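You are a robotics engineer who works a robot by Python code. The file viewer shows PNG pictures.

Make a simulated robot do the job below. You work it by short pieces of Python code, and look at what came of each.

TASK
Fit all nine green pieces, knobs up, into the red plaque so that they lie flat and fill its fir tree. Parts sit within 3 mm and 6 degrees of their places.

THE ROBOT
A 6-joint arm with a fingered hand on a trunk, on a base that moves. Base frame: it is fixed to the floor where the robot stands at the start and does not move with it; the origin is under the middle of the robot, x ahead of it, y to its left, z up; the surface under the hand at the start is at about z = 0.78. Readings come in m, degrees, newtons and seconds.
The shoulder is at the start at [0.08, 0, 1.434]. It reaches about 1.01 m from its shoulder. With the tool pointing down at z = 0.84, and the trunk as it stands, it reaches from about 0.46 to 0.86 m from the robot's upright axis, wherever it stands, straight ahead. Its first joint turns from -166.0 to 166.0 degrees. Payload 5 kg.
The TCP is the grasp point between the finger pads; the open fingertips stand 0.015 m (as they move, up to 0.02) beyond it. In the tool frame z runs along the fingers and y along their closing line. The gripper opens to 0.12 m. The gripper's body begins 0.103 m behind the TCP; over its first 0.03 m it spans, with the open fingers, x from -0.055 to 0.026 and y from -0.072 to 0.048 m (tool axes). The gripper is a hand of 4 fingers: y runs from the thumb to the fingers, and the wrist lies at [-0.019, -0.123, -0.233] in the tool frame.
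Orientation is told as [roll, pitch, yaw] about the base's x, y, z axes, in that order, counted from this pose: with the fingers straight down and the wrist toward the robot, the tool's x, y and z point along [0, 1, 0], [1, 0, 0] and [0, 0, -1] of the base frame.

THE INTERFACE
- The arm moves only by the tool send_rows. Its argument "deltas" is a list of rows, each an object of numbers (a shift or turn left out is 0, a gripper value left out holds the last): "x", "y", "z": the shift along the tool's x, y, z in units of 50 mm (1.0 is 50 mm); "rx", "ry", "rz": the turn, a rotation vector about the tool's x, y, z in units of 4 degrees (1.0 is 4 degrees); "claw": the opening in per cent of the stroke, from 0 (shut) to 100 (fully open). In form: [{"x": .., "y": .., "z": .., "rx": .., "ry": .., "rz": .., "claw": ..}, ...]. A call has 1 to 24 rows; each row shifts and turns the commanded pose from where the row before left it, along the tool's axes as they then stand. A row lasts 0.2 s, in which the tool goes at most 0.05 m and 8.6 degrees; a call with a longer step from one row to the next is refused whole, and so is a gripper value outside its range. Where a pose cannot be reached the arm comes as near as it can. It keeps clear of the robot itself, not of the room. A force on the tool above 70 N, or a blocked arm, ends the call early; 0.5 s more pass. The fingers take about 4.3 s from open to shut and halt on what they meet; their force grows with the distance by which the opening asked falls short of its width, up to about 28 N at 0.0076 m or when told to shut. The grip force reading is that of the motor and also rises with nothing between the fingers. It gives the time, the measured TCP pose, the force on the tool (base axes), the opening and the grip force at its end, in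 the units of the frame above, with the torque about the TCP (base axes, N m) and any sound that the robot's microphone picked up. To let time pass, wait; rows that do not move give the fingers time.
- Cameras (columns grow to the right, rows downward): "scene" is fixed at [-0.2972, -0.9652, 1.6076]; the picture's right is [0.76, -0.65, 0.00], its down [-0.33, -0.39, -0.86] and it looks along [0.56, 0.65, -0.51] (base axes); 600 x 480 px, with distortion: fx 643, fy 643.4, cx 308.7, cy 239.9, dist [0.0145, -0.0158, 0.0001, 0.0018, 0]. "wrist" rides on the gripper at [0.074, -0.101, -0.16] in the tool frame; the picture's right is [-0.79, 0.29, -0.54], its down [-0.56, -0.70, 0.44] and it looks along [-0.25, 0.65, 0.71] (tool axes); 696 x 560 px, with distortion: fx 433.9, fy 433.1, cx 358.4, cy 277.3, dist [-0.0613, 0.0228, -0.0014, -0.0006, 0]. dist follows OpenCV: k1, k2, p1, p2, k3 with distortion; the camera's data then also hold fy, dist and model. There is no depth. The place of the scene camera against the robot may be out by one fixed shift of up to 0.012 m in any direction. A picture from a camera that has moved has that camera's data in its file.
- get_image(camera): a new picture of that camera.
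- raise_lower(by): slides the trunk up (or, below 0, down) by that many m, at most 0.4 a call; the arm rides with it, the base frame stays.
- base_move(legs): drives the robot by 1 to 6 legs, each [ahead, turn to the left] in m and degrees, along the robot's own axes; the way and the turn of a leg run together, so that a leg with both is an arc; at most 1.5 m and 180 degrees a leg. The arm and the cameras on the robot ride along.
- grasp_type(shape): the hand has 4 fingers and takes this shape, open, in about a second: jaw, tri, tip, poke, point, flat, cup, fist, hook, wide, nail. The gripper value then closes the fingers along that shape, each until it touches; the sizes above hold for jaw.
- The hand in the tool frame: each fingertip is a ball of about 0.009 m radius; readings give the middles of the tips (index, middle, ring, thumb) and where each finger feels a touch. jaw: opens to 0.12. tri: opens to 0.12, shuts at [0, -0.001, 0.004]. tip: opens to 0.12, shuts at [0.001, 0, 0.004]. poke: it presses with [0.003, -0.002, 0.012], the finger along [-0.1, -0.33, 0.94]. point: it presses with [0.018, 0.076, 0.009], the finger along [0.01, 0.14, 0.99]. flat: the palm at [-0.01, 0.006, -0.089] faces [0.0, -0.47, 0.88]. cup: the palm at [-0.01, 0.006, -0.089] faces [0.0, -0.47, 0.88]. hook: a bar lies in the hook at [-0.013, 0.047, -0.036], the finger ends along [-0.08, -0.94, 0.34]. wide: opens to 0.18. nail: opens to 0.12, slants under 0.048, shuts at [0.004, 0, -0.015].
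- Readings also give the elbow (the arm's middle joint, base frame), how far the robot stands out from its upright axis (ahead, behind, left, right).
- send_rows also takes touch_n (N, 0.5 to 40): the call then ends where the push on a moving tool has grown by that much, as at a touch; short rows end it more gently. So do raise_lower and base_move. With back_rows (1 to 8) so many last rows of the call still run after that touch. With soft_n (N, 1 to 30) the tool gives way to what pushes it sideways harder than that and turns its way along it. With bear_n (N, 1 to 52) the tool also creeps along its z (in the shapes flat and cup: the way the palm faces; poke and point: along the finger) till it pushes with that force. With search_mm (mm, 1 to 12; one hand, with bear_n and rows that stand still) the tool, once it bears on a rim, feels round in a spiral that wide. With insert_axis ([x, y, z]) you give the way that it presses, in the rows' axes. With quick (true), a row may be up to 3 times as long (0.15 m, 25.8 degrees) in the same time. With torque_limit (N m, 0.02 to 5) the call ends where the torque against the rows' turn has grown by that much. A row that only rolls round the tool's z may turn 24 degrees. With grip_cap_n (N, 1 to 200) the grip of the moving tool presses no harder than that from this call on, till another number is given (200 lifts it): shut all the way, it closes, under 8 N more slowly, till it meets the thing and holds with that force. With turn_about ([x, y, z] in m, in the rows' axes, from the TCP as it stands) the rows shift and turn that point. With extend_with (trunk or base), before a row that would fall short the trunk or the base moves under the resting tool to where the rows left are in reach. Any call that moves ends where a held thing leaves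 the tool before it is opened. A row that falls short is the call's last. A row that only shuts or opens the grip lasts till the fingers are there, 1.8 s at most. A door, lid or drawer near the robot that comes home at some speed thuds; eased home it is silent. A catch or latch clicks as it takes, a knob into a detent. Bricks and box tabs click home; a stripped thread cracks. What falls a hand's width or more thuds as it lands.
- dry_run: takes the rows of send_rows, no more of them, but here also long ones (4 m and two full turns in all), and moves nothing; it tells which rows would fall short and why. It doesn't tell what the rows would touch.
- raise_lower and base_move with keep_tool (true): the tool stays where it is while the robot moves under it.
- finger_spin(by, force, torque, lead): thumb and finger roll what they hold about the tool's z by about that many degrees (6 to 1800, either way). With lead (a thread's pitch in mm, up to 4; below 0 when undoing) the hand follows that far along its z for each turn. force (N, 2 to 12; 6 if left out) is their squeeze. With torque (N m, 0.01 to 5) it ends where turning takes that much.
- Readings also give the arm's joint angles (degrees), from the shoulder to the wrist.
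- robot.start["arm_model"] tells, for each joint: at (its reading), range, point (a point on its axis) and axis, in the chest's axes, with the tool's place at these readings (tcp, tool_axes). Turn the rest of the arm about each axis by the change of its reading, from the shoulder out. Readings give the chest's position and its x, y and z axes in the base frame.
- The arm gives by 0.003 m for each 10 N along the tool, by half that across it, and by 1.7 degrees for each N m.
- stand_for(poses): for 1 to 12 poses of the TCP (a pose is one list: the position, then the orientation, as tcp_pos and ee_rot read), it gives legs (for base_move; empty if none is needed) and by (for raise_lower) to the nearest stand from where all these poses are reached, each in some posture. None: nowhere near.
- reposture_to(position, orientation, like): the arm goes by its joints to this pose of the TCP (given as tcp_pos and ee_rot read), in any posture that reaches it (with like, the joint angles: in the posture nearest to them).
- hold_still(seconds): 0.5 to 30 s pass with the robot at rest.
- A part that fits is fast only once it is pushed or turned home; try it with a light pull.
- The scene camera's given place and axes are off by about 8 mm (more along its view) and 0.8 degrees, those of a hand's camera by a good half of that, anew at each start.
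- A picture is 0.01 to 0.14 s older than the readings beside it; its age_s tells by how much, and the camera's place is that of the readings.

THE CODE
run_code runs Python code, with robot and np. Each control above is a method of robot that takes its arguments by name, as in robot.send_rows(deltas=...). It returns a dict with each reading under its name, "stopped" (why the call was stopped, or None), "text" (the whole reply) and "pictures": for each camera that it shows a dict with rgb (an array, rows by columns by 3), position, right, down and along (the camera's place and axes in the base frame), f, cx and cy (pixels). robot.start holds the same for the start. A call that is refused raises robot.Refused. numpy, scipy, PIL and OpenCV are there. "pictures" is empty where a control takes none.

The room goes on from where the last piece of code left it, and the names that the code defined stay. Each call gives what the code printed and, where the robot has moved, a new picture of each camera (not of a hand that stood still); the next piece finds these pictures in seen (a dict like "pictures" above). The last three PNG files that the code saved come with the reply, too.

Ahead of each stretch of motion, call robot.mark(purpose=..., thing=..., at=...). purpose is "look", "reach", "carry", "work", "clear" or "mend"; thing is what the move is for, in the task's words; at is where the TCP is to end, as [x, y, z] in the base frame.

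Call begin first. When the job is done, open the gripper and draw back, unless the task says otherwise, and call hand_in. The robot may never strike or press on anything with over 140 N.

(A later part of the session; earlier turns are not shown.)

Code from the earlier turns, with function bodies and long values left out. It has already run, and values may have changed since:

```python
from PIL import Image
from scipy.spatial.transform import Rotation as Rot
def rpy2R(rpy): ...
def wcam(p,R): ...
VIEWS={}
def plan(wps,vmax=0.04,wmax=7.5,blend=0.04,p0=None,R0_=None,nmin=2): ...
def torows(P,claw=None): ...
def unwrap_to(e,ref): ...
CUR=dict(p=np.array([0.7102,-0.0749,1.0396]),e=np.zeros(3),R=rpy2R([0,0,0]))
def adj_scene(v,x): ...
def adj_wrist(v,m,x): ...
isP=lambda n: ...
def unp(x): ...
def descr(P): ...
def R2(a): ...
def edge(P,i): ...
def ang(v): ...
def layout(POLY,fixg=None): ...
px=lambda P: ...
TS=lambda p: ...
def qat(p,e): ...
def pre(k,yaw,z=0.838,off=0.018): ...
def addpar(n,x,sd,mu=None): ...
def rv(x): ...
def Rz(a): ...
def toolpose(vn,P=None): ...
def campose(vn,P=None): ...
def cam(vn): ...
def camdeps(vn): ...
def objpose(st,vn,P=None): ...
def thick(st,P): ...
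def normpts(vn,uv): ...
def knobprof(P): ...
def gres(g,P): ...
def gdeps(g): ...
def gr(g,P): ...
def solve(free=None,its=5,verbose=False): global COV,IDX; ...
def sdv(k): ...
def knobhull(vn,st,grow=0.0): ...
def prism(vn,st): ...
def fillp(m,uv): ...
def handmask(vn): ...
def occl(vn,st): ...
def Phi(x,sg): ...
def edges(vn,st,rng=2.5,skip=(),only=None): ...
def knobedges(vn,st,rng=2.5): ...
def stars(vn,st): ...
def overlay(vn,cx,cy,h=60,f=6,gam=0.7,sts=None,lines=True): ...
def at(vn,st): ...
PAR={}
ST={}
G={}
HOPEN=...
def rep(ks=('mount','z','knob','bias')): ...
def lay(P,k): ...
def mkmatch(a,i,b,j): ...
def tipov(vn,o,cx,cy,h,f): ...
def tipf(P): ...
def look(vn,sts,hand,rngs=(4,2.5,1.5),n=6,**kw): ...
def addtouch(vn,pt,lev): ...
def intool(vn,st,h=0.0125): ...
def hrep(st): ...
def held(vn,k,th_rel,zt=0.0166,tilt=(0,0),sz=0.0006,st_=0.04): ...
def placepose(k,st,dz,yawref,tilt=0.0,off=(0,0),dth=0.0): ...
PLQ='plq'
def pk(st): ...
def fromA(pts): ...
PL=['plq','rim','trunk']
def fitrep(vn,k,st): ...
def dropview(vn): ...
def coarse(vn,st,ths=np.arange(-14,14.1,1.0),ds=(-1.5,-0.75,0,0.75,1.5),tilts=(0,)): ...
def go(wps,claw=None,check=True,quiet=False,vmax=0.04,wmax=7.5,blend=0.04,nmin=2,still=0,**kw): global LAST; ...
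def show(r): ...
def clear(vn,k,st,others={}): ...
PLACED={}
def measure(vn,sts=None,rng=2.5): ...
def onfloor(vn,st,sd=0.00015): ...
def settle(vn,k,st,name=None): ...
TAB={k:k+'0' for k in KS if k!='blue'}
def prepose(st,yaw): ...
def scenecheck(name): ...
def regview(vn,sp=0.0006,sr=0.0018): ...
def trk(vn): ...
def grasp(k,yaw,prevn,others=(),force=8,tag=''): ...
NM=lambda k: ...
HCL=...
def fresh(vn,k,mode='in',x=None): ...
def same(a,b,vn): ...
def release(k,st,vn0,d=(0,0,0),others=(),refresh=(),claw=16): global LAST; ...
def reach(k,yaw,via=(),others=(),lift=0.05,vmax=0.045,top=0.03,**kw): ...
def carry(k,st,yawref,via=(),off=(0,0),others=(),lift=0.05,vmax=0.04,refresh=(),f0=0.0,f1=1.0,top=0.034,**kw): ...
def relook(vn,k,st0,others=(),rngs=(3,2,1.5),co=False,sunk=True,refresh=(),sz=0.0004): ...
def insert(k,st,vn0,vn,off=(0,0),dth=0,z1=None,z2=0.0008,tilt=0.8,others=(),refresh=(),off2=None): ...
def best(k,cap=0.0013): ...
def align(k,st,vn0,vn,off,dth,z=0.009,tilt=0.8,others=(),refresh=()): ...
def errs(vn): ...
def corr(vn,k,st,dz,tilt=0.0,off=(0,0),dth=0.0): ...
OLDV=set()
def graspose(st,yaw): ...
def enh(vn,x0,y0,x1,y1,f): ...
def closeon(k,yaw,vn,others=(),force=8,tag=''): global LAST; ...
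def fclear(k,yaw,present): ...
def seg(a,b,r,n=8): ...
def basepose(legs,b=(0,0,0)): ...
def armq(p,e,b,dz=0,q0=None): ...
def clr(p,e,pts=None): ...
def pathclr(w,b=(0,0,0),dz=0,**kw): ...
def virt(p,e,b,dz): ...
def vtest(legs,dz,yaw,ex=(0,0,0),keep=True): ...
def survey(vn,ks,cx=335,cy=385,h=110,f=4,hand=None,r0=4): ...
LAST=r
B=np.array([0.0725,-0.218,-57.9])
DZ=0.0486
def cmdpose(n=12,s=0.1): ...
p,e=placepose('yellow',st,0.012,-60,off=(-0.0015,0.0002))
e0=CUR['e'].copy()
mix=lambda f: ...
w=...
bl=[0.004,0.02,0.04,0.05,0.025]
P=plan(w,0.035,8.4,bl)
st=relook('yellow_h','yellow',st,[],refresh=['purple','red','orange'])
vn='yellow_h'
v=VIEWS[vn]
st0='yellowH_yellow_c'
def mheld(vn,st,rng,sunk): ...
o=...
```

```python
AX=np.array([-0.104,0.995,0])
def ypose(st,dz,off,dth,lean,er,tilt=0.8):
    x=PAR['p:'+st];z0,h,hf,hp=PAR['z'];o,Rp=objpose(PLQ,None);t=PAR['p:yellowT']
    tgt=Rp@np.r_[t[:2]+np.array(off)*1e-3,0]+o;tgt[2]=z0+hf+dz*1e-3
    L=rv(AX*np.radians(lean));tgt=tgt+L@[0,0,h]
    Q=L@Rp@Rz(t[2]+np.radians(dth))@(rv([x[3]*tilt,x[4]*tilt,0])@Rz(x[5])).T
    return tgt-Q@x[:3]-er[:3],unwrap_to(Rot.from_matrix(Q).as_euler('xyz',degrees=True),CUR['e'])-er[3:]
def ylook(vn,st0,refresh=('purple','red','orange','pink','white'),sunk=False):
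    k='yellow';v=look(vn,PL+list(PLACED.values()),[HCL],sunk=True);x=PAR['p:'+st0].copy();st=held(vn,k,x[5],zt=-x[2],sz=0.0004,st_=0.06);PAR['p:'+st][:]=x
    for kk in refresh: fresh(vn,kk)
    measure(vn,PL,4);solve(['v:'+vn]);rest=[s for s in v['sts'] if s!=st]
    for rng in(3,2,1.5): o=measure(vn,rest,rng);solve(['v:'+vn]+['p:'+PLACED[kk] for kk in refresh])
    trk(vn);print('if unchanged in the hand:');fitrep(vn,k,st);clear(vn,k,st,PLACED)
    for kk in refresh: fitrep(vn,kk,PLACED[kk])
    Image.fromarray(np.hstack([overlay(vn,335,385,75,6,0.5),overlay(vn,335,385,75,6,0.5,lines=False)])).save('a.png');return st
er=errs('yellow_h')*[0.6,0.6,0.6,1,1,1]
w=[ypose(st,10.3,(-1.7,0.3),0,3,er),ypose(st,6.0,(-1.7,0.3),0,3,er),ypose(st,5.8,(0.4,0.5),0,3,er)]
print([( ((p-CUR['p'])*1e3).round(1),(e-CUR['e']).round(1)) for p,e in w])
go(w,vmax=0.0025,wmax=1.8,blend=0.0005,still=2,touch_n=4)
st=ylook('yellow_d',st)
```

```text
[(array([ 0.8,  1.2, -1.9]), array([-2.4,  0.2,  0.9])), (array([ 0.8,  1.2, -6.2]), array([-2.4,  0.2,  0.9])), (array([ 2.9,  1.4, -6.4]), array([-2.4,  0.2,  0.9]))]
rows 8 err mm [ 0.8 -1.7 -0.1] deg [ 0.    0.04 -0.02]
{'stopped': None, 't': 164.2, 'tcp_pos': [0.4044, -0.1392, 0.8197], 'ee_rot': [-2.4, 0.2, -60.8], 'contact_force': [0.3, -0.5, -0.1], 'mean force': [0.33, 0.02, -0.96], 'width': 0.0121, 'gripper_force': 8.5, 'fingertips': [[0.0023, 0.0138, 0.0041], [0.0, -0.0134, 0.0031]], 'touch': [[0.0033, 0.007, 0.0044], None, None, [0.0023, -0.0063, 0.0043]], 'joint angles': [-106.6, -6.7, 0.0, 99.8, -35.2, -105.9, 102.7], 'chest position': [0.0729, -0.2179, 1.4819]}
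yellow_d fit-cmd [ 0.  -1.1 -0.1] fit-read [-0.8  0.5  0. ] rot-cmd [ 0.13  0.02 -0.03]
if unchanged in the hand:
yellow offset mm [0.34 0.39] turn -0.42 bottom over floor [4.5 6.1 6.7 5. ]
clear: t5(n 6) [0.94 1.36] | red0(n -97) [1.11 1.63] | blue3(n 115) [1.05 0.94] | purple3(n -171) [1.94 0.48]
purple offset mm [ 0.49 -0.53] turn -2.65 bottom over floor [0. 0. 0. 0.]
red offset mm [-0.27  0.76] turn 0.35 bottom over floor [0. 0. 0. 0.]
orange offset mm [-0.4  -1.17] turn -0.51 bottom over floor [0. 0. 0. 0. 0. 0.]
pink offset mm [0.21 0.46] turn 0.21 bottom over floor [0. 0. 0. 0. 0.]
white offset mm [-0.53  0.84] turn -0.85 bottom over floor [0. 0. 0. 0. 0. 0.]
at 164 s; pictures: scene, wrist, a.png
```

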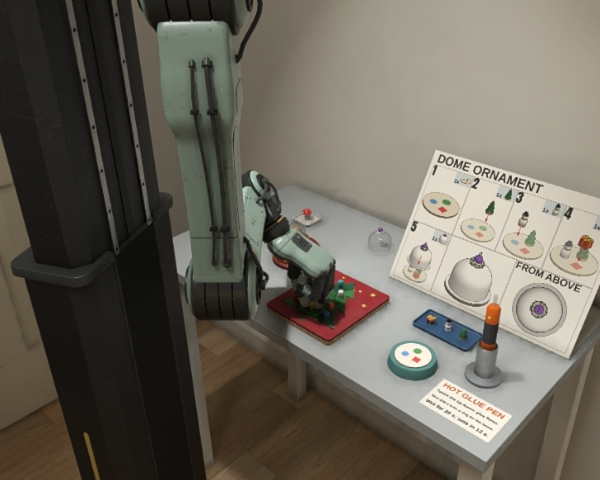

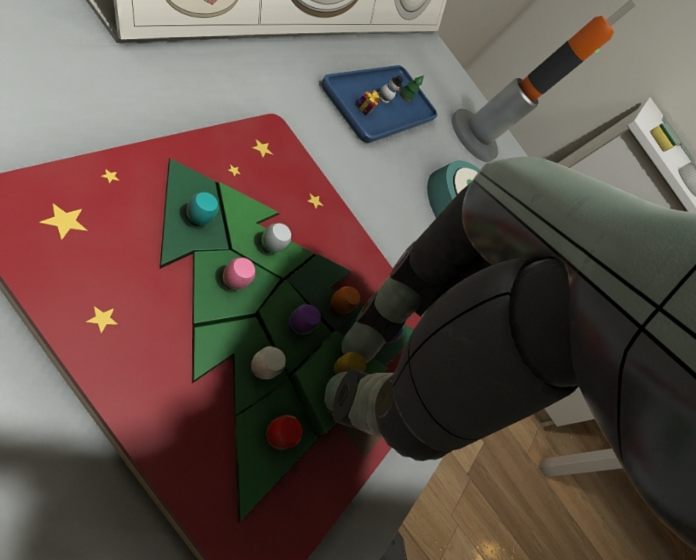

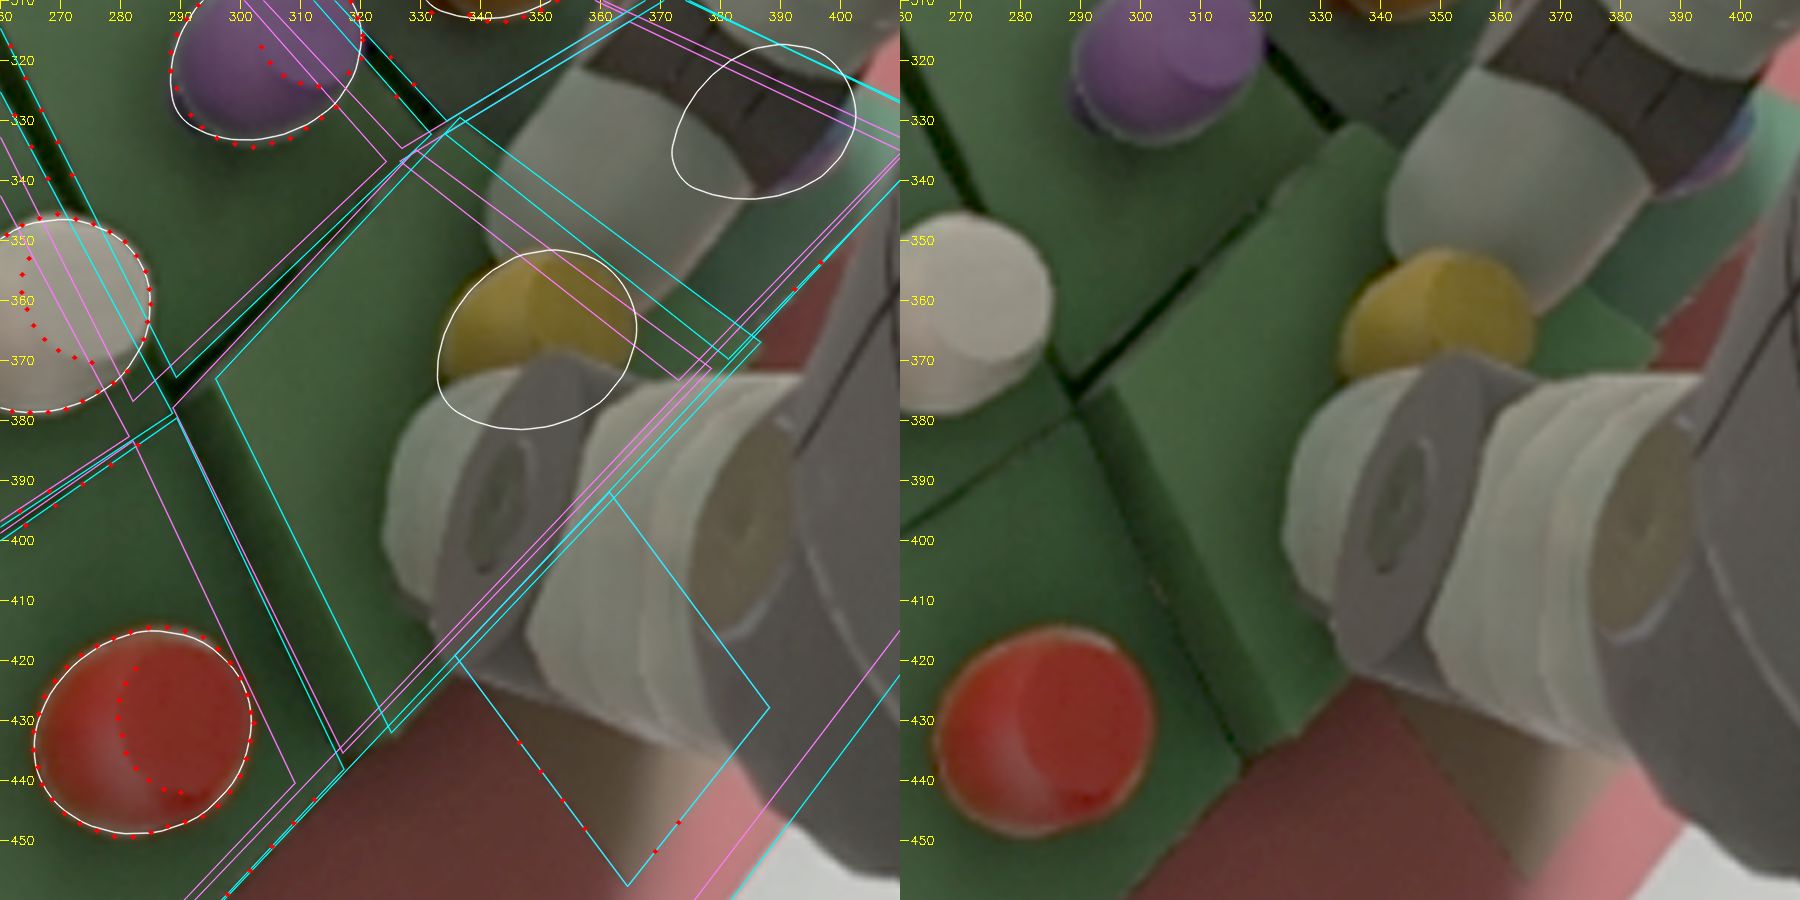

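```python
same(st,'yellowH_yellow_h','yellow_d')
er=0.6*errs('yellow_d')+0.4*errs('yellow_h')
w=[ypose(st,4.0,(0.45,0.45),-0.2,1.5,er),ypose(st,0.7,(0.25,0.4),-0.2,0,er)]
print([( ((p-CUR['p'])*1e3).round(1),(e-CUR['e']).round(1)) for p,e in w])
go(w,vmax=0.002,wmax=1.5,blend=0.0005,still=2,touch_n=4)
st=ylook('yellow_d2',st)
```

```text
[(array([-0.6,  0.3, -1.7]), array([ 1.2, -0.8,  0. ])), (array([-1.5,  0.2, -5.1]), array([ 2.6, -1.4,  0. ]))]
rows 7 err mm [ 0.8 -1.5  0.9] deg [-0.32 -0.11 -0.14]
{'stopped': None, 't': 165.8, 'tcp_pos': [0.403, -0.1389, 0.8156], 'ee_rot': [-0.1, -1.3, -60.9], 'contact_force': [-0.4, -0.2, -0.2], 'mean force': [-0.09, -0.32, -0.02], 'width': 0.0121, 'gripper_force': 7.8, 'fingertips': [[0.0023, 0.0138, 0.0041], [0.0, -0.0134, 0.0031]], 'touch': [[0.0029, 0.0073, 0.0037], None, None, [0.0027, -0.0061, 0.0043]], 'joint angles': [-108.3, -7.7, 0.0, 99.4, -36.5, -104.4, 105.9], 'chest position': [0.0729, -0.2179, 1.4819]}
yellow_d2 fit-cmd [-0.6 -1.6  0.5] fit-read [-1.4 -0.  -0.4] rot-cmd [-0.23 -0.08 -0.09]
if unchanged in the hand:
yellow offset mm [-0.51  0.04] turn -0.43 bottom over floor [1.  1.2 1.4 1.1]
clear: t5(n 6) [0.04 0.46] | red0(n -97) [1.6  2.02] | blue3(n 115) [1.07 0.99] | purple3(n -171) [3.07 1.76]
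purple offset mm [ 0.81 -0.33] turn -2.40 bottom over floor [0. 0. 0. 0.]
red offset mm [-0.28  0.78] turn 0.15 bottom over floor [0. 0. 0. 0.]
orange offset mm [-0.48 -1.12] turn -0.24 bottom over floor [0. 0. 0. 0. 0. 0.]
pink offset mm [0.17 0.48] turn 0.22 bottom over floor [0. 0. 0. 0. 0.]
white offset mm [-0.56  0.84] turn -0.72 bottom over floor [0. 0. 0. 0. 0. 0.]
at 166 s; pictures: scene, wrist, a.png
```

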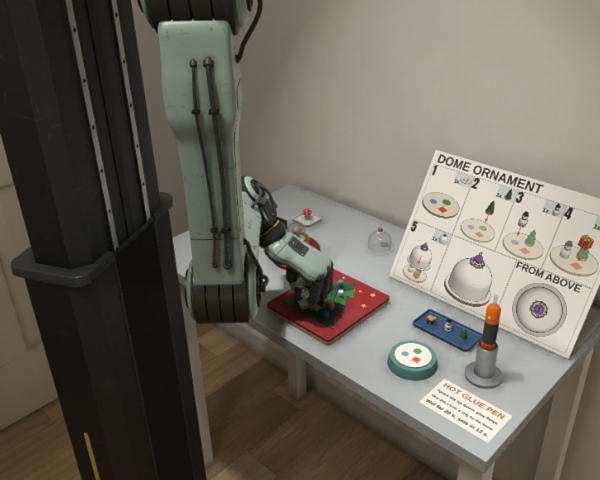

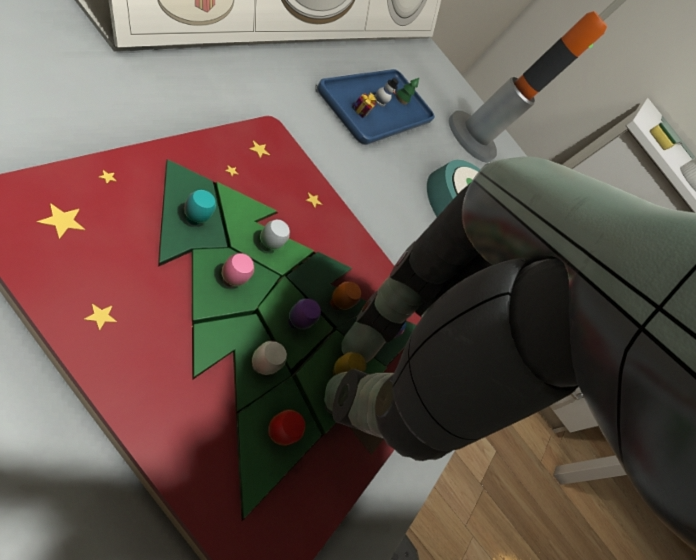

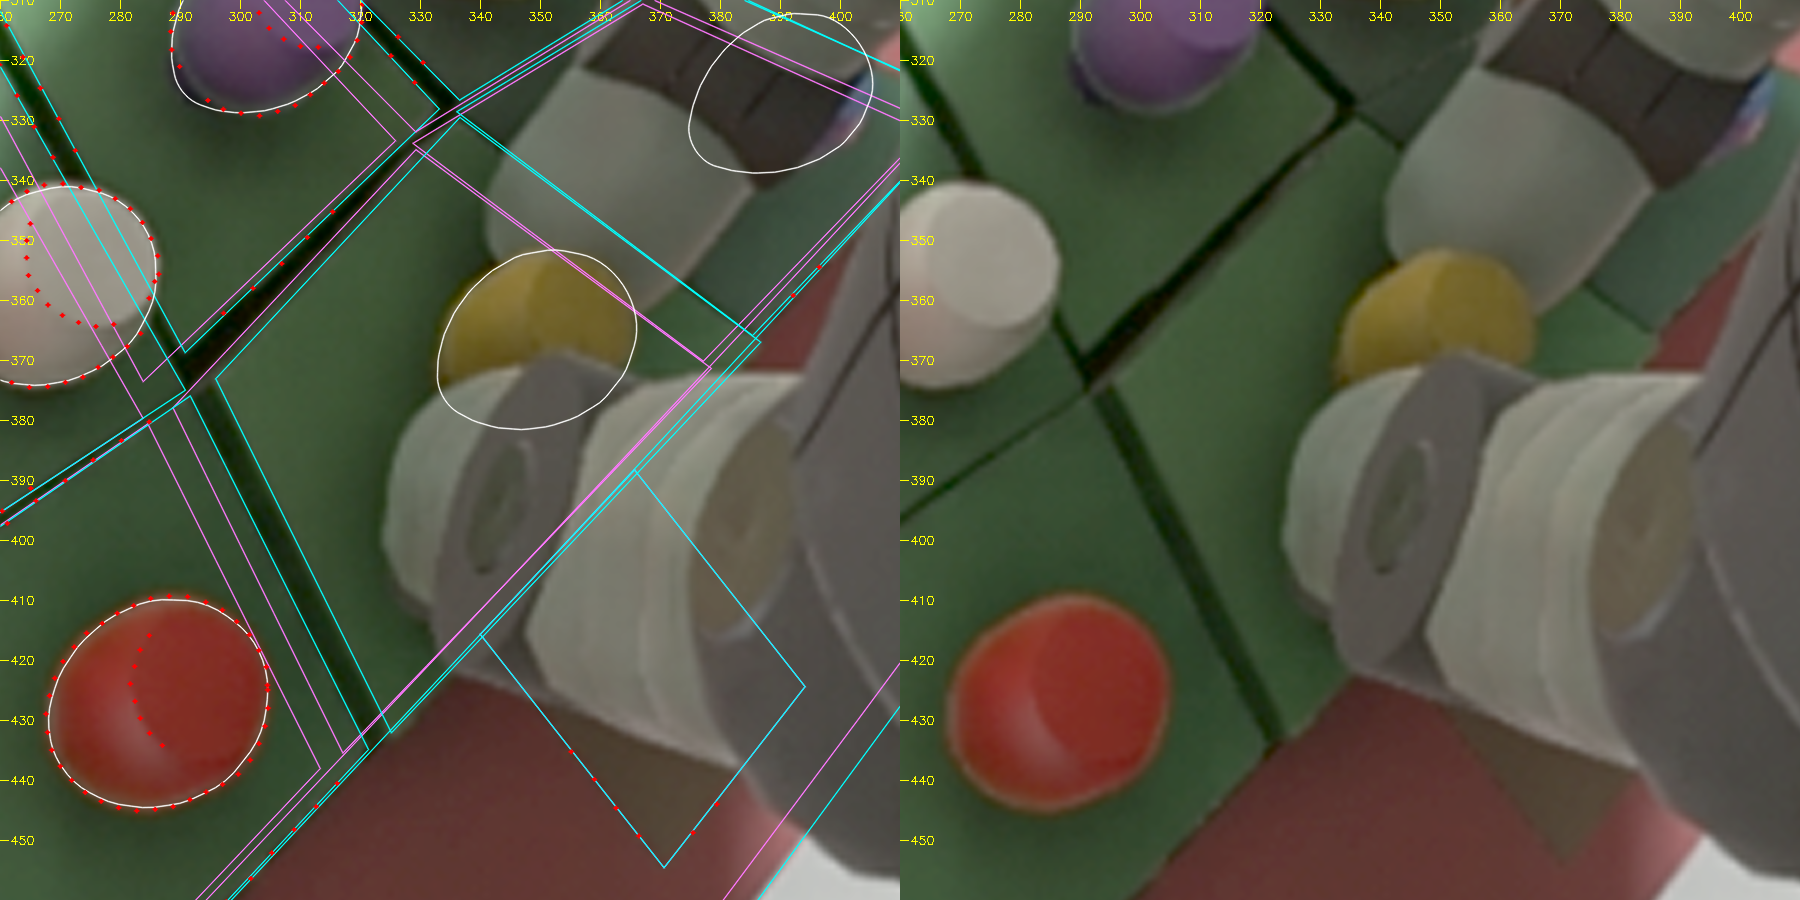

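```python
same(st,'yellowH_yellow_d','yellow_d2')
R=rpy2R(LAST['ee_rot']);tips=np.array([[0.0026,0.0192,0.0053],[-0.0006,-0.0202,0.0042]])@R.T+LAST['tcp_pos']
dd={kk:(np.linalg.norm(tips[:,:2]-PAR['p:'+s][:2],axis=1)*1e3-16).round(0).tolist() for kk,s in PLACED.items()};print(dd)
assert min(min(x) for x in dd.values())>3
release('yellow',st,'yellow_d2',(0.3,0,-0.6),[],['purple','red'])
```

```text
{'blue': [9.0, 43.0], 'orange': [6.0, 44.0], 'teal': [82.0, 97.0], 'grey': [50.0, 75.0], 'red': [45.0, 11.0], 'pink': [51.0, 61.0], 'white': [35.0, 22.0], 'purple': [14.0, 30.0]}
{'stopped': None, 't': 167.9, 'tcp_pos': [0.4017, -0.1381, 0.8145], 'ee_rot': [-0.1, -1.3, -60.8], 'contact_force': [0.3, 1.1, 0.7], 'mean force': [0.02, 0.08, -0.13], 'width': 0.0214, 'gripper_force': 0.1, 'fingertips': [[0.0023, 0.0177, 0.0042], [0.0, -0.0189, 0.0028]], 'joint angles': [-108.3, -7.7, 0.0, 99.2, -36.5, -104.3, 106.0], 'chest position': [0.0729, -0.2179, 1.4819]}
{'plq': (0, 6), 'rim': 48, 'trunk': 0, 'blueP_up1': (2, 1), 'orangeP_yellow_d2': (13, 36), 'tealP_up1': (35, 39), 'greyP_up1': (36, 38), 'pinkP_yellow_d2': (31, 39), 'whiteP_yellow_d2': (42, 46), 'yellowP': (18, 24), 'purpleP_yellow_r': (24, 37), 'redP_yellow_r': (50, 46)}
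yellow offset mm [-0.1   0.67] turn -0.54 bottom over floor [0. 0. 0. 0.]
clear: t5(n 6) [0.44 0.98] | red0(n -97) [1.02 1.49] | blue3(n 115) [1.45 1.43] | purple3(n -170) [2.38 1.34]
purple offset mm [ 0.75 -0.27] turn -2.07 bottom over floor [0. 0. 0. 0.]
red offset mm [-0.26  0.89] turn 0.16 bottom over floor [0. 0. 0. 0.]
at 168 s; pictures: scene, wrist, a.png
```

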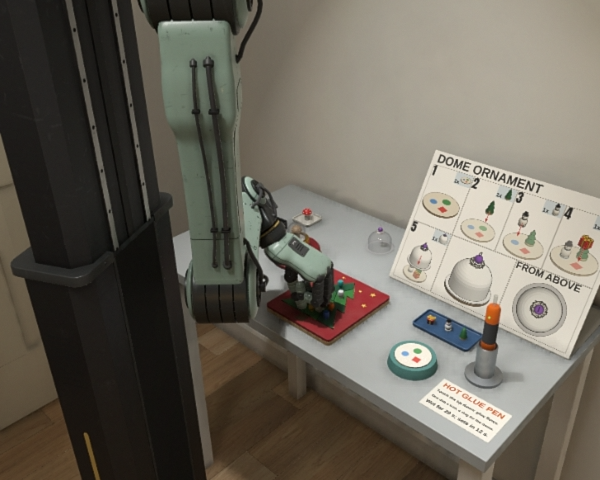

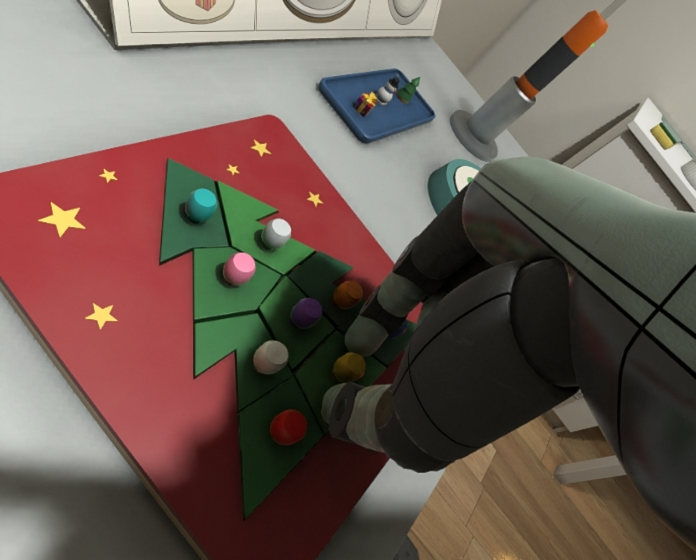

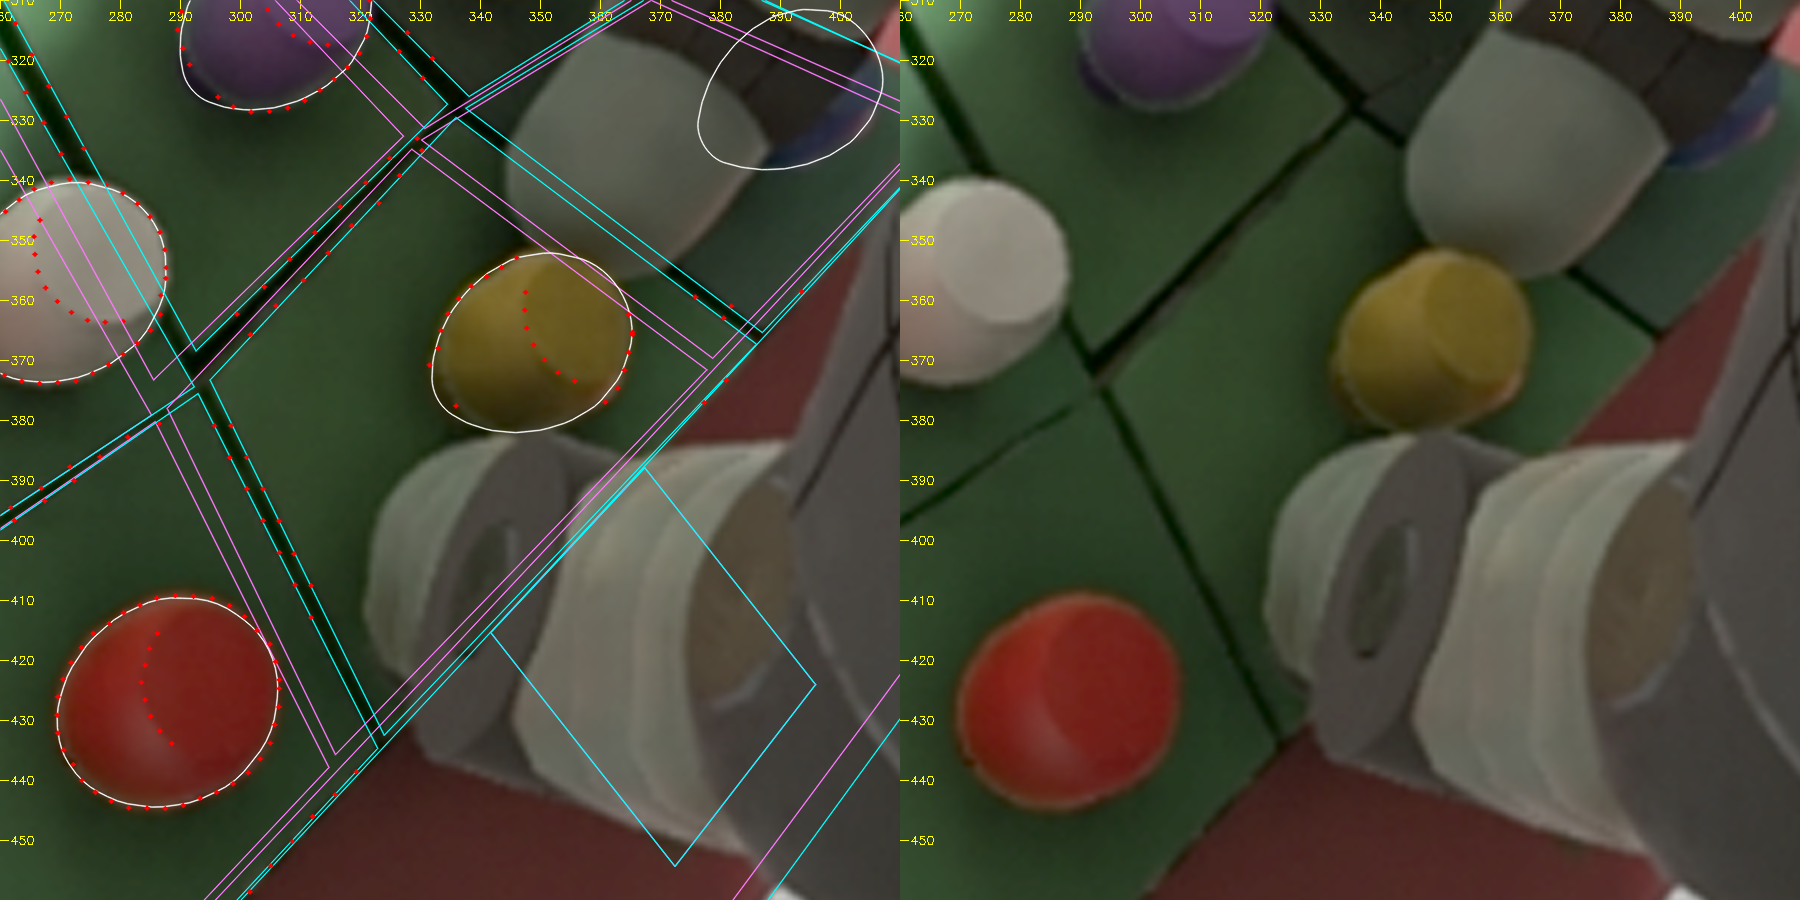

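```python
T=prism(None,PLQ)[0]
def uv(p,e):
    R=rpy2R(e);X=(T-p)@R-[0.074,-0.101,-0.16];M=np.array([[-0.79,0.29,-0.54],[-0.56,-0.70,0.44],[-0.25,0.65,0.71]]);c=X@M.T;u=c[:,:2]/c[:,2:]*434+[358,277];return u.min(0).round(),u.max(0).round()
for pf,ef in [((0.37,-0.20,0.93),(0,0,-35)),((0.38,-0.20,0.93),(0,0,-40)),((0.36,-0.18,0.93),(0,8,-45)),((0.34,-0.16,0.94),(0,10,-45)),((0.33,-0.14,0.94),(0,10,-40)),((0.35,-0.16,0.95),(0,10,-40)),((0.32,-0.14,0.95),(0,15,-45))]:
    w=[(CUR['p']+[0,0,0.045],CUR['e']),(np.array(pf),np.array(ef,float))];P=plan(w,0.035,7.5,0.02)
    print(pf,ef,uv(np.array(pf),ef),armq(pf,ef,B,DZ)[0].round(),robot.dry_run(deltas=torows(P))['text'][:110].split('\n')[0])
```

```text
(0.37, -0.2, 0.93) (0, 0, -35) (array([ -4., 196.]), array([266., 442.])) [-102.  -25.    0.  132.  -37.  -98.   71.] every row is in reach
(0.38, -0.2, 0.93) (0, 0, -40) (array([ -7., 214.]), array([266., 488.])) [-101.  -22.    0.  131.  -38. -101.   73.] every row is in reach
(0.36, -0.18, 0.93) (0, 8, -45) (array([ 65., 171.]), array([294., 425.])) [-101.  -20.    0.  132.  -31. -108.   77.] every row is in reach
(0.34, -0.16, 0.94) (0, 10, -45) (array([105., 149.]), array([309., 376.])) [-105.  -19.    0.  134.  -29. -113.   80.] every row is in reach
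(0.33, -0.14, 0.94) (0, 10, -40) (array([143., 138.]), array([334., 342.])) [-110.  -19.    0.  133.  -29. -113.   80.] every row is in reach
(0.35, -0.16, 0.95) (0, 10, -40) (array([111., 164.]), array([313., 380.])) [-103.  -19.    0.  135.  -29. -111.   73.] every row is in reach
(0.32, -0.14, 0.95) (0, 15, -45) (array([146., 115.]), array([329., 325.])) [-107.  -18.    0.  136.  -25. -117.   83.] would fall short: row 7 (row 7: joint 5 at its end (1 is at the shoulder); short by 0.012 m and 2.0 degrees; t
at 168 s; pictures: scene, wrist
```

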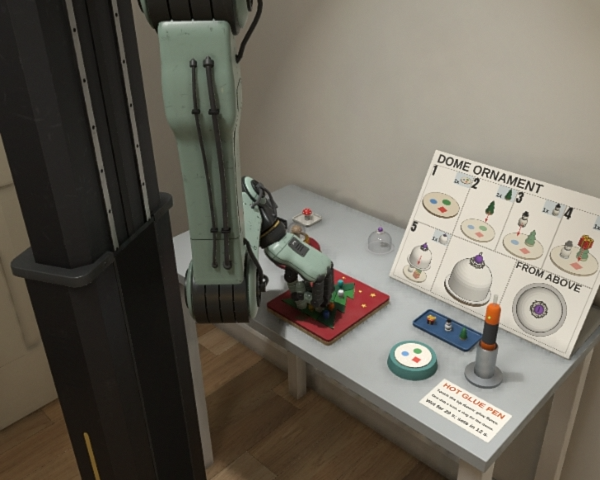

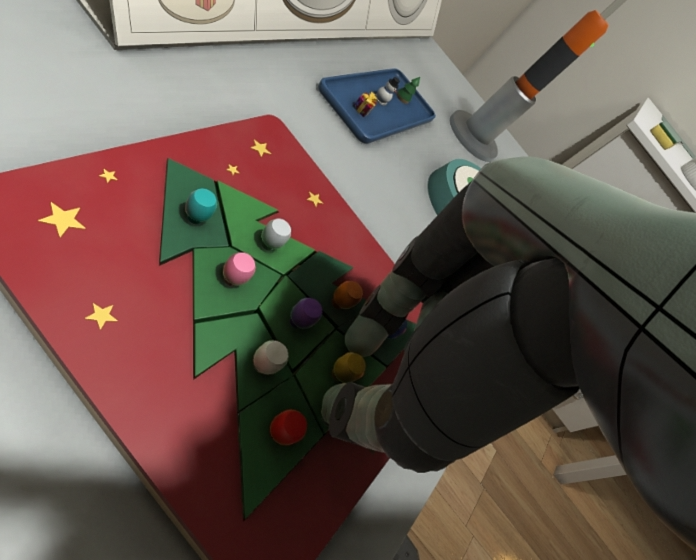

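```python
pf=np.array([0.345,-0.165,0.94]);ef=np.array([0,6,-40.])
w=[(CUR['p']+[0,0,0.045],CUR['e']),(pf,ef)];P=plan(w,0.022,6,0.018);P=np.r_[P,P[-1:]];rows=torows(P)
for r_,q in zip(rows,P):
    if q[2]>CUR['p'][2]+0.05: r_['claw']=100
t=robot.dry_run(deltas=rows)['text'];assert 'every row' in t,t
robot.mark(purpose='clear',thing=NM('yellow'),at=pf.tolist())
r=robot.send_rows(deltas=rows);LAST=r;show(r);CUR['p']=pf.copy();CUR['e']=ef.copy();CUR['R']=rpy2R(ef)
```

```text
{'stopped': None, 't': 170.3, 'tcp_pos': [0.3457, -0.1674, 0.9424], 'ee_rot': [0.1, 5.8, -40.0], 'contact_force': [0.7, 0.7, -0.3], 'width': 0.1162, 'gripper_force': 0.1, 'fingertips': [[0.0002, 0.065, 0.0035], [-0.0002, -0.0699, 0.0014]], 'joint angles': [-107.8, -20.9, 0.0, 133.7, -33.3, -109.3, 77.6], 'chest position': [0.0728, -0.2179, 1.4819]}
at 170 s; pictures: scene, wrist
```

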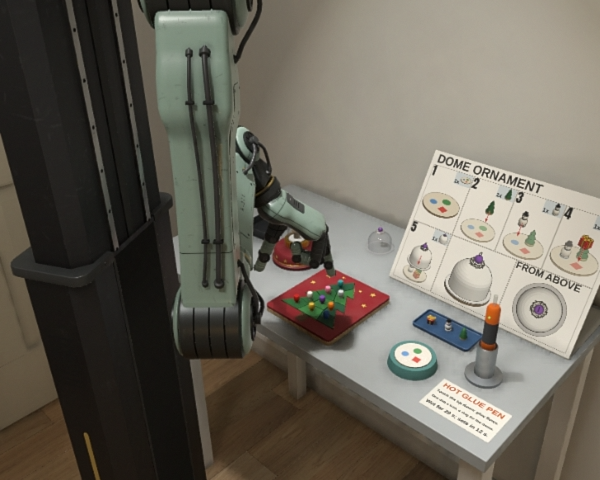

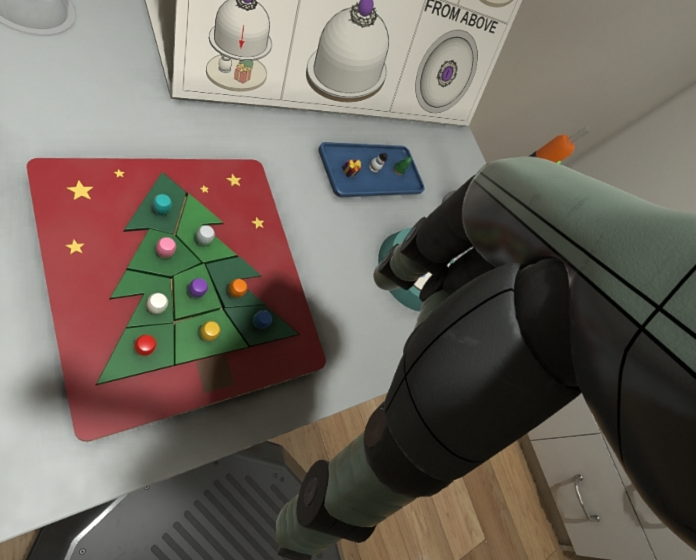

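```python
survey('fin',list(PLACED),195,280,115,4,hand=[HOPEN])
print('--- flatness, free fit over the last two views')
for kk in list(PLACED):
    nm=fresh('fin',kk,'free');v=VIEWS['yellow_r']
    for old in [x for x in v['sts'] if ST[x][0]==kk]:
        v['sts'].remove(old)
        for t_ in 'ek': G.pop((t_,'yellow_r',old),None)
    v['sts'].append(nm);VIEWS['fin']['sunk']=True;v['sunk']=True
    for rng in(1.5,1.5): measure('fin',[nm],rng);measure('yellow_r',[nm],rng);solve(['p:'+nm])
    fitrep('fin',kk,nm)
s0=robot.start['pictures']['scene']['rgb'];s1=robot.get_image(camera='scene')['pictures']['scene']['rgb']
Image.fromarray(np.hstack([s0[140:470,220:600],s1[140:470,220:600]])).resize((1824,792),Image.LANCZOS).save('b.png')
```

```text
{'plq': (0, 6), 'rim': 54, 'trunk': 11, 'blueP_fin': (15, 24), 'orangeP_fin': (19, 18), 'tealP_fin': (22, 16), 'greyP_fin': (24, 20), 'redP_fin': (26, 28), 'pinkP_fin': (19, 23), 'whiteP_fin': (27, 25), 'purpleP_fin': (21, 17), 'yellowP_fin': (29, 20)}
fin fit-cmd [ 0.4 -2.1  1.4] fit-read [-0.3  0.3 -1. ] rot-cmd [ 0.2  -0.23  0.07]
blue offset mm [-0.21  0.46] turn -0.78 bottom over floor [-0. -0. -0. -0.]
orange offset mm [-0.64 -1.16] turn 0.13 bottom over floor [-0. -0. -0. -0. -0. -0.]
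teal offset mm [-0.26  0.71] turn -0.18 bottom over floor [-0. -0. -0. -0. -0.]
grey offset mm [-0.16 -0.3 ] turn -0.27 bottom over floor [-0. -0. -0. -0. -0. -0.]
red offset mm [-0.29  0.56] turn 0.39 bottom over floor [-0. -0. -0. -0.]
pink offset mm [-0.02  0.44] turn -0.17 bottom over floor [-0. -0. -0. -0. -0.]
white offset mm [-0.67  0.52] turn -0.89 bottom over floor [-0. -0. -0. -0. -0. -0.]
purple offset mm [ 0.69 -0.3 ] turn -2.29 bottom over floor [-0. -0. -0. -0.]
yellow offset mm [-0.25  0.68] turn -0.43 bottom over floor [-0. -0. -0. -0.]
--- flatness, free fit over the last two views
blue offset mm [-0.17  1.26] turn -0.44 bottom over floor [2.1 1.4 0.4 1.1]
orange offset mm [-0.41 -1.17] turn 0.10 bottom over floor [-0.  -0.1 -0.3 -0.2 -0.4 -0.2]
teal offset mm [-0.21  0.69] turn -0.15 bottom over floor [-0.1 -0.1 -0.1 -0.1 -0.1]
grey offset mm [ 0.06 -0.34] turn -0.31 bottom over floor [-0.3 -0.3 -0.3 -0.3 -0.3 -0.3]
red offset mm [-0.3   0.69] turn 0.13 bottom over floor [-0.4 -0.4 -0.4 -0.4]
pink offset mm [0.24 0.32] turn 0.07 bottom over floor [-0.4 -0.4 -0.4 -0.4 -0.4]
white offset mm [-0.46  0.54] turn -0.63 bottom over floor [-0.6 -0.6 -0.6 -0.6 -0.6 -0.6]
purple offset mm [ 0.72 -0.34] turn -2.14 bottom over floor [-0.1 -0.1 -0.1 -0. ]
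yellow offset mm [-0.23  0.63] turn -0.35 bottom over floor [-0.2 -0.1 -0.1 -0.2]
at 170 s; pictures: a.png, b.png
```

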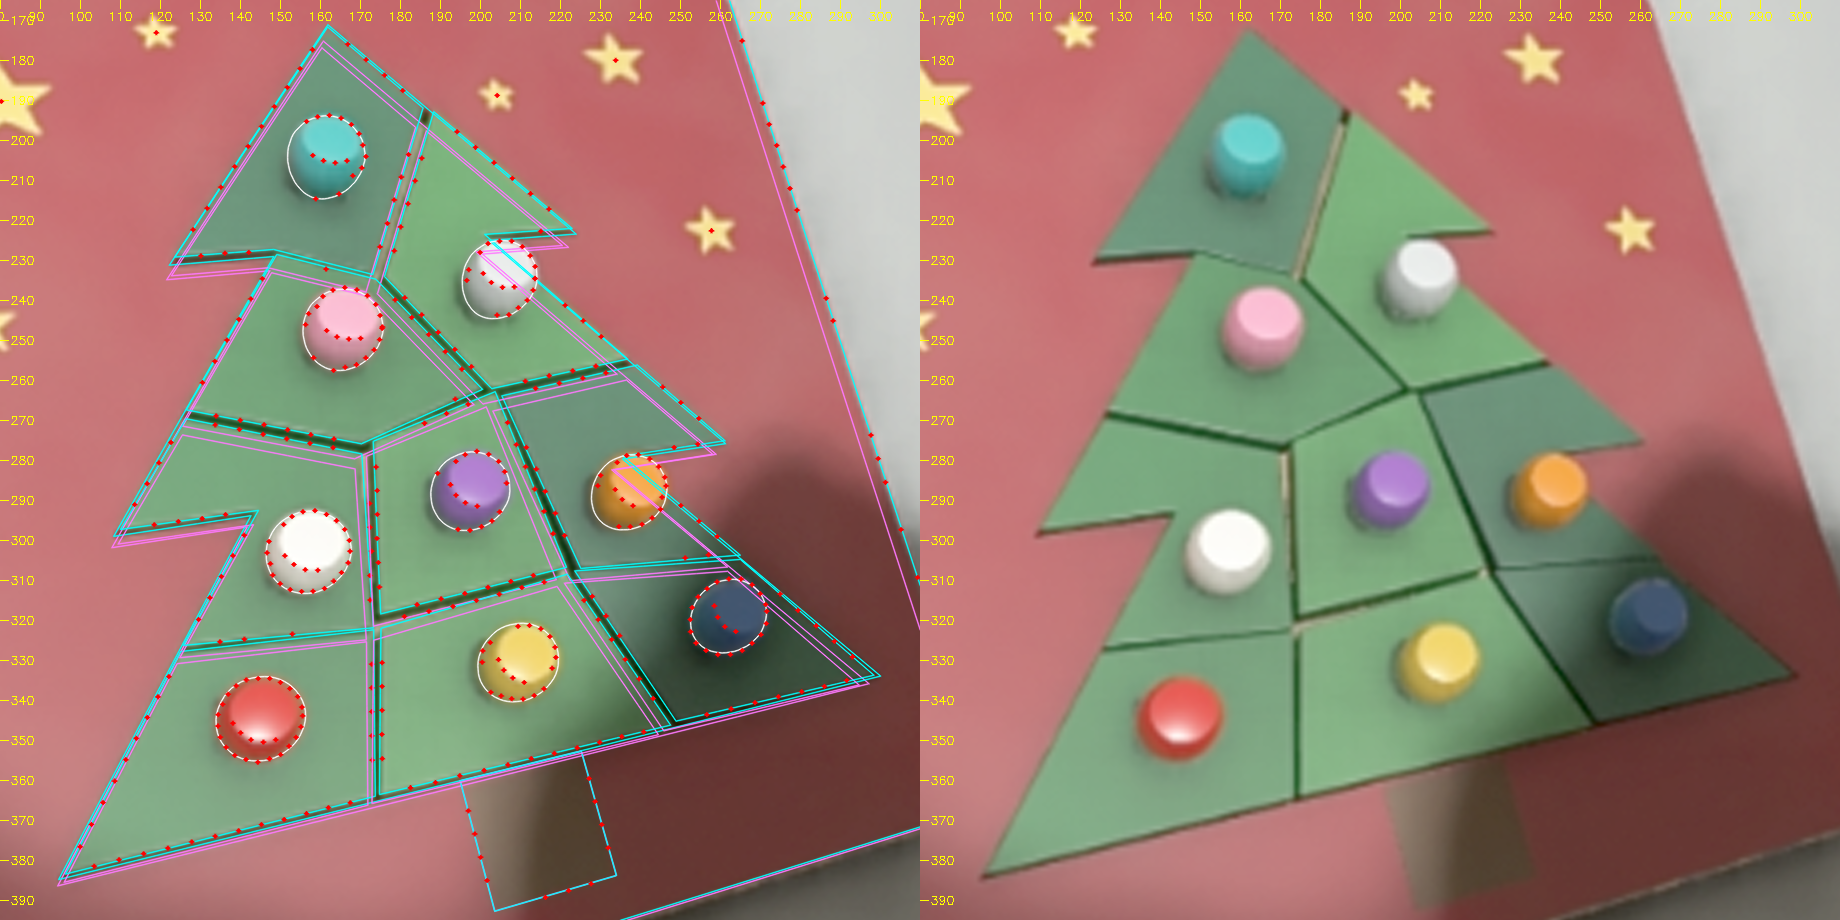

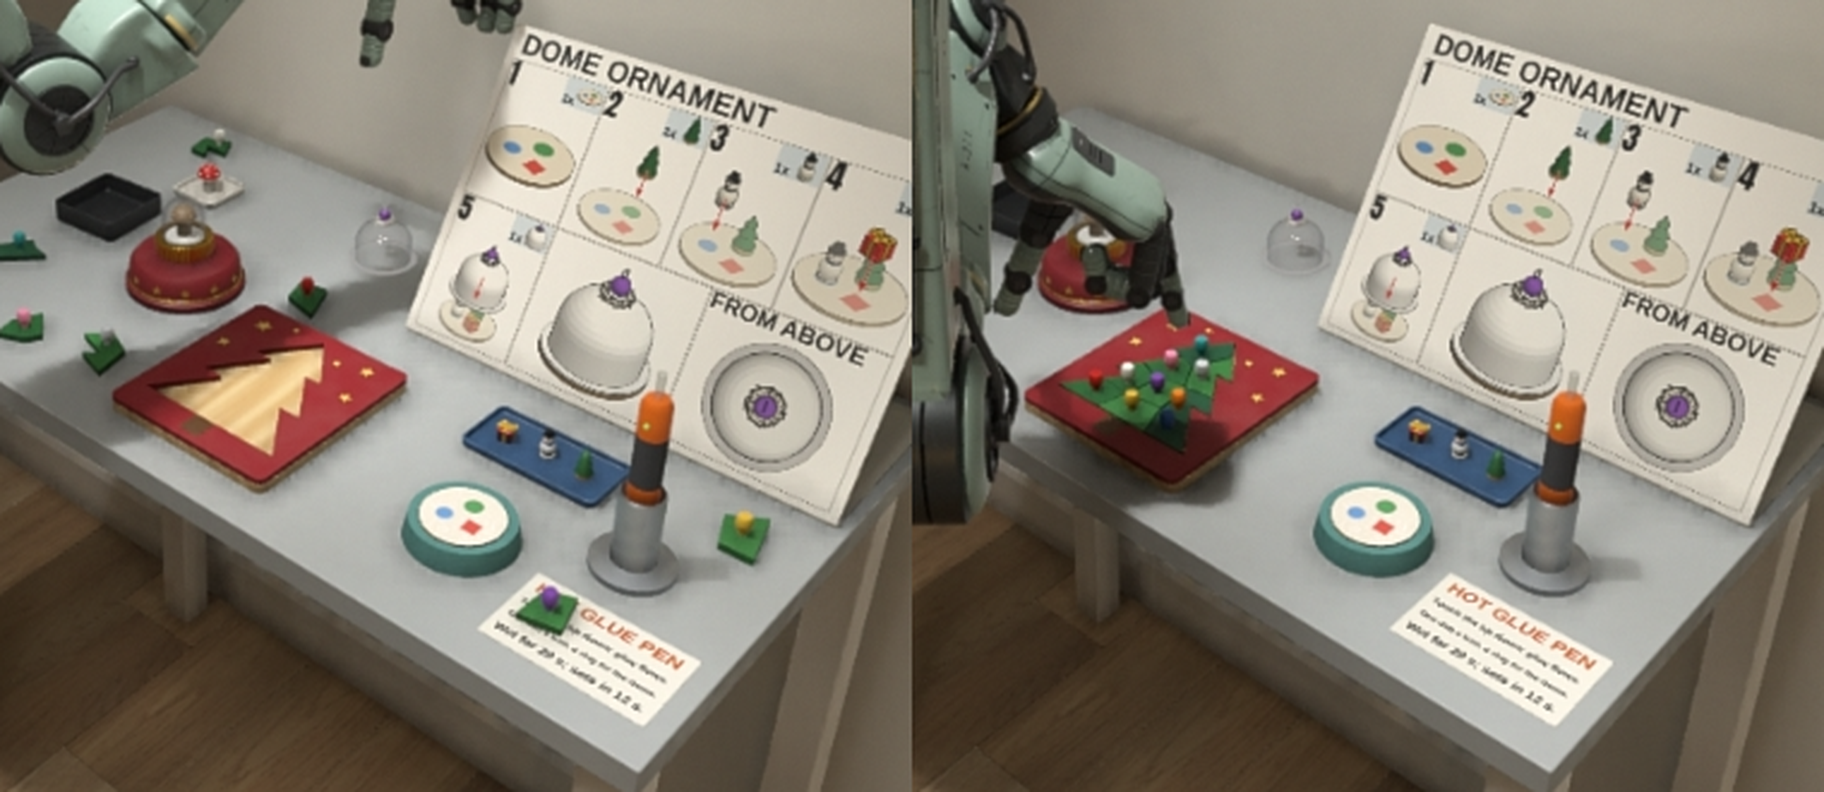

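```python
nm='blueP_finf';v=VIEWS['up1']
for old in [x for x in v['sts'] if ST[x][0]=='blue']:
    v['sts'].remove(old)
    for t_ in 'ek': G.pop((t_,'up1',old),None)
v['sts'].append(nm);v['sunk']=True
for rng in(2,1.5,1.5):
    for vn in('fin','up1','yellow_r'): o=measure(vn,[nm],rng)
    solve(['p:'+nm])
fitrep('fin','blue',nm)
for s in('blueP_up1','blueP_fin'): fitrep('fin','blue',s)
im=np.mean([robot.get_image(camera='wrist')['pictures']['wrist']['rgb'] for i in range(8)],0)
Image.fromarray((255*(im[280:370,190:320]/255)**0.45).astype(np.uint8)).resize((1170,810),Image.BICUBIC).save('a.png')
```

```text
blue offset mm [-0.28  0.69] turn -0.45 bottom over floor [0.7 0.4 0.2 0.4]
blue offset mm [-0.24  0.35] turn -0.55 bottom over floor [-0. -0. -0. -0.]
blue offset mm [-0.21  0.46] turn -0.78 bottom over floor [-0. -0. -0. -0.]
at 170 s; pictures: a.png
```

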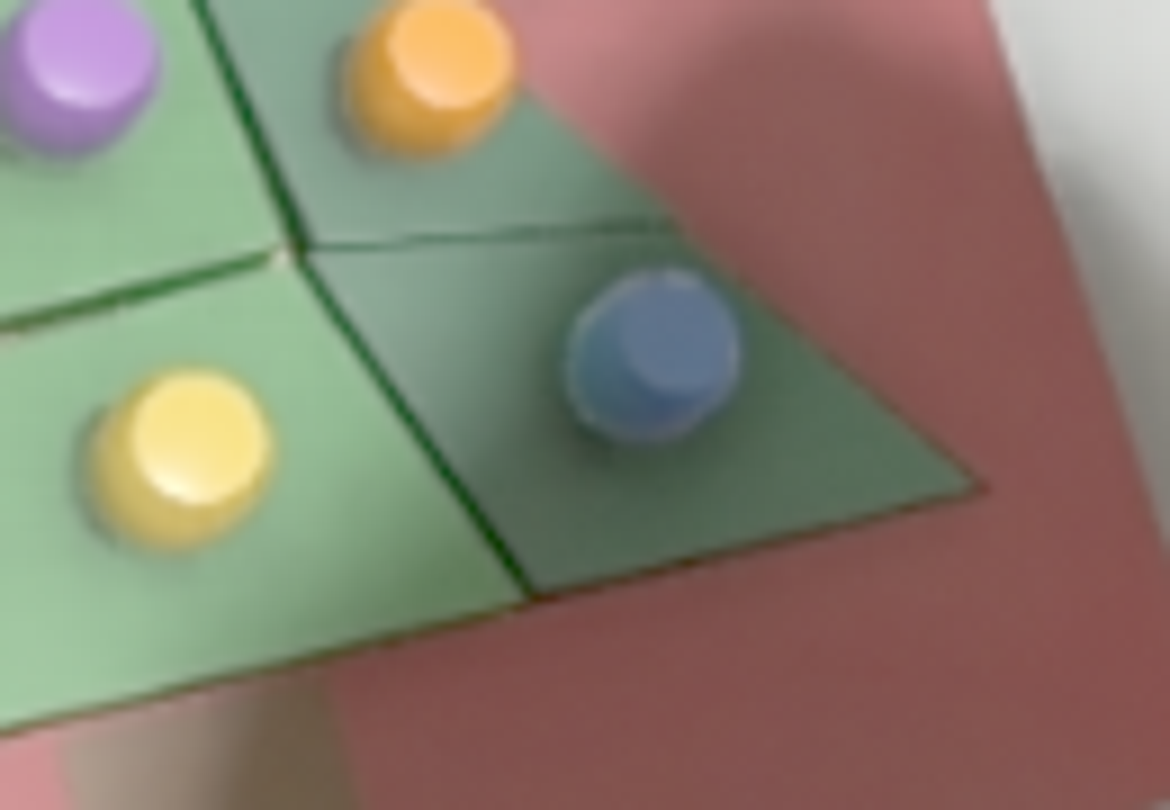

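Request:
hand_in()

```text
Handed in.
```

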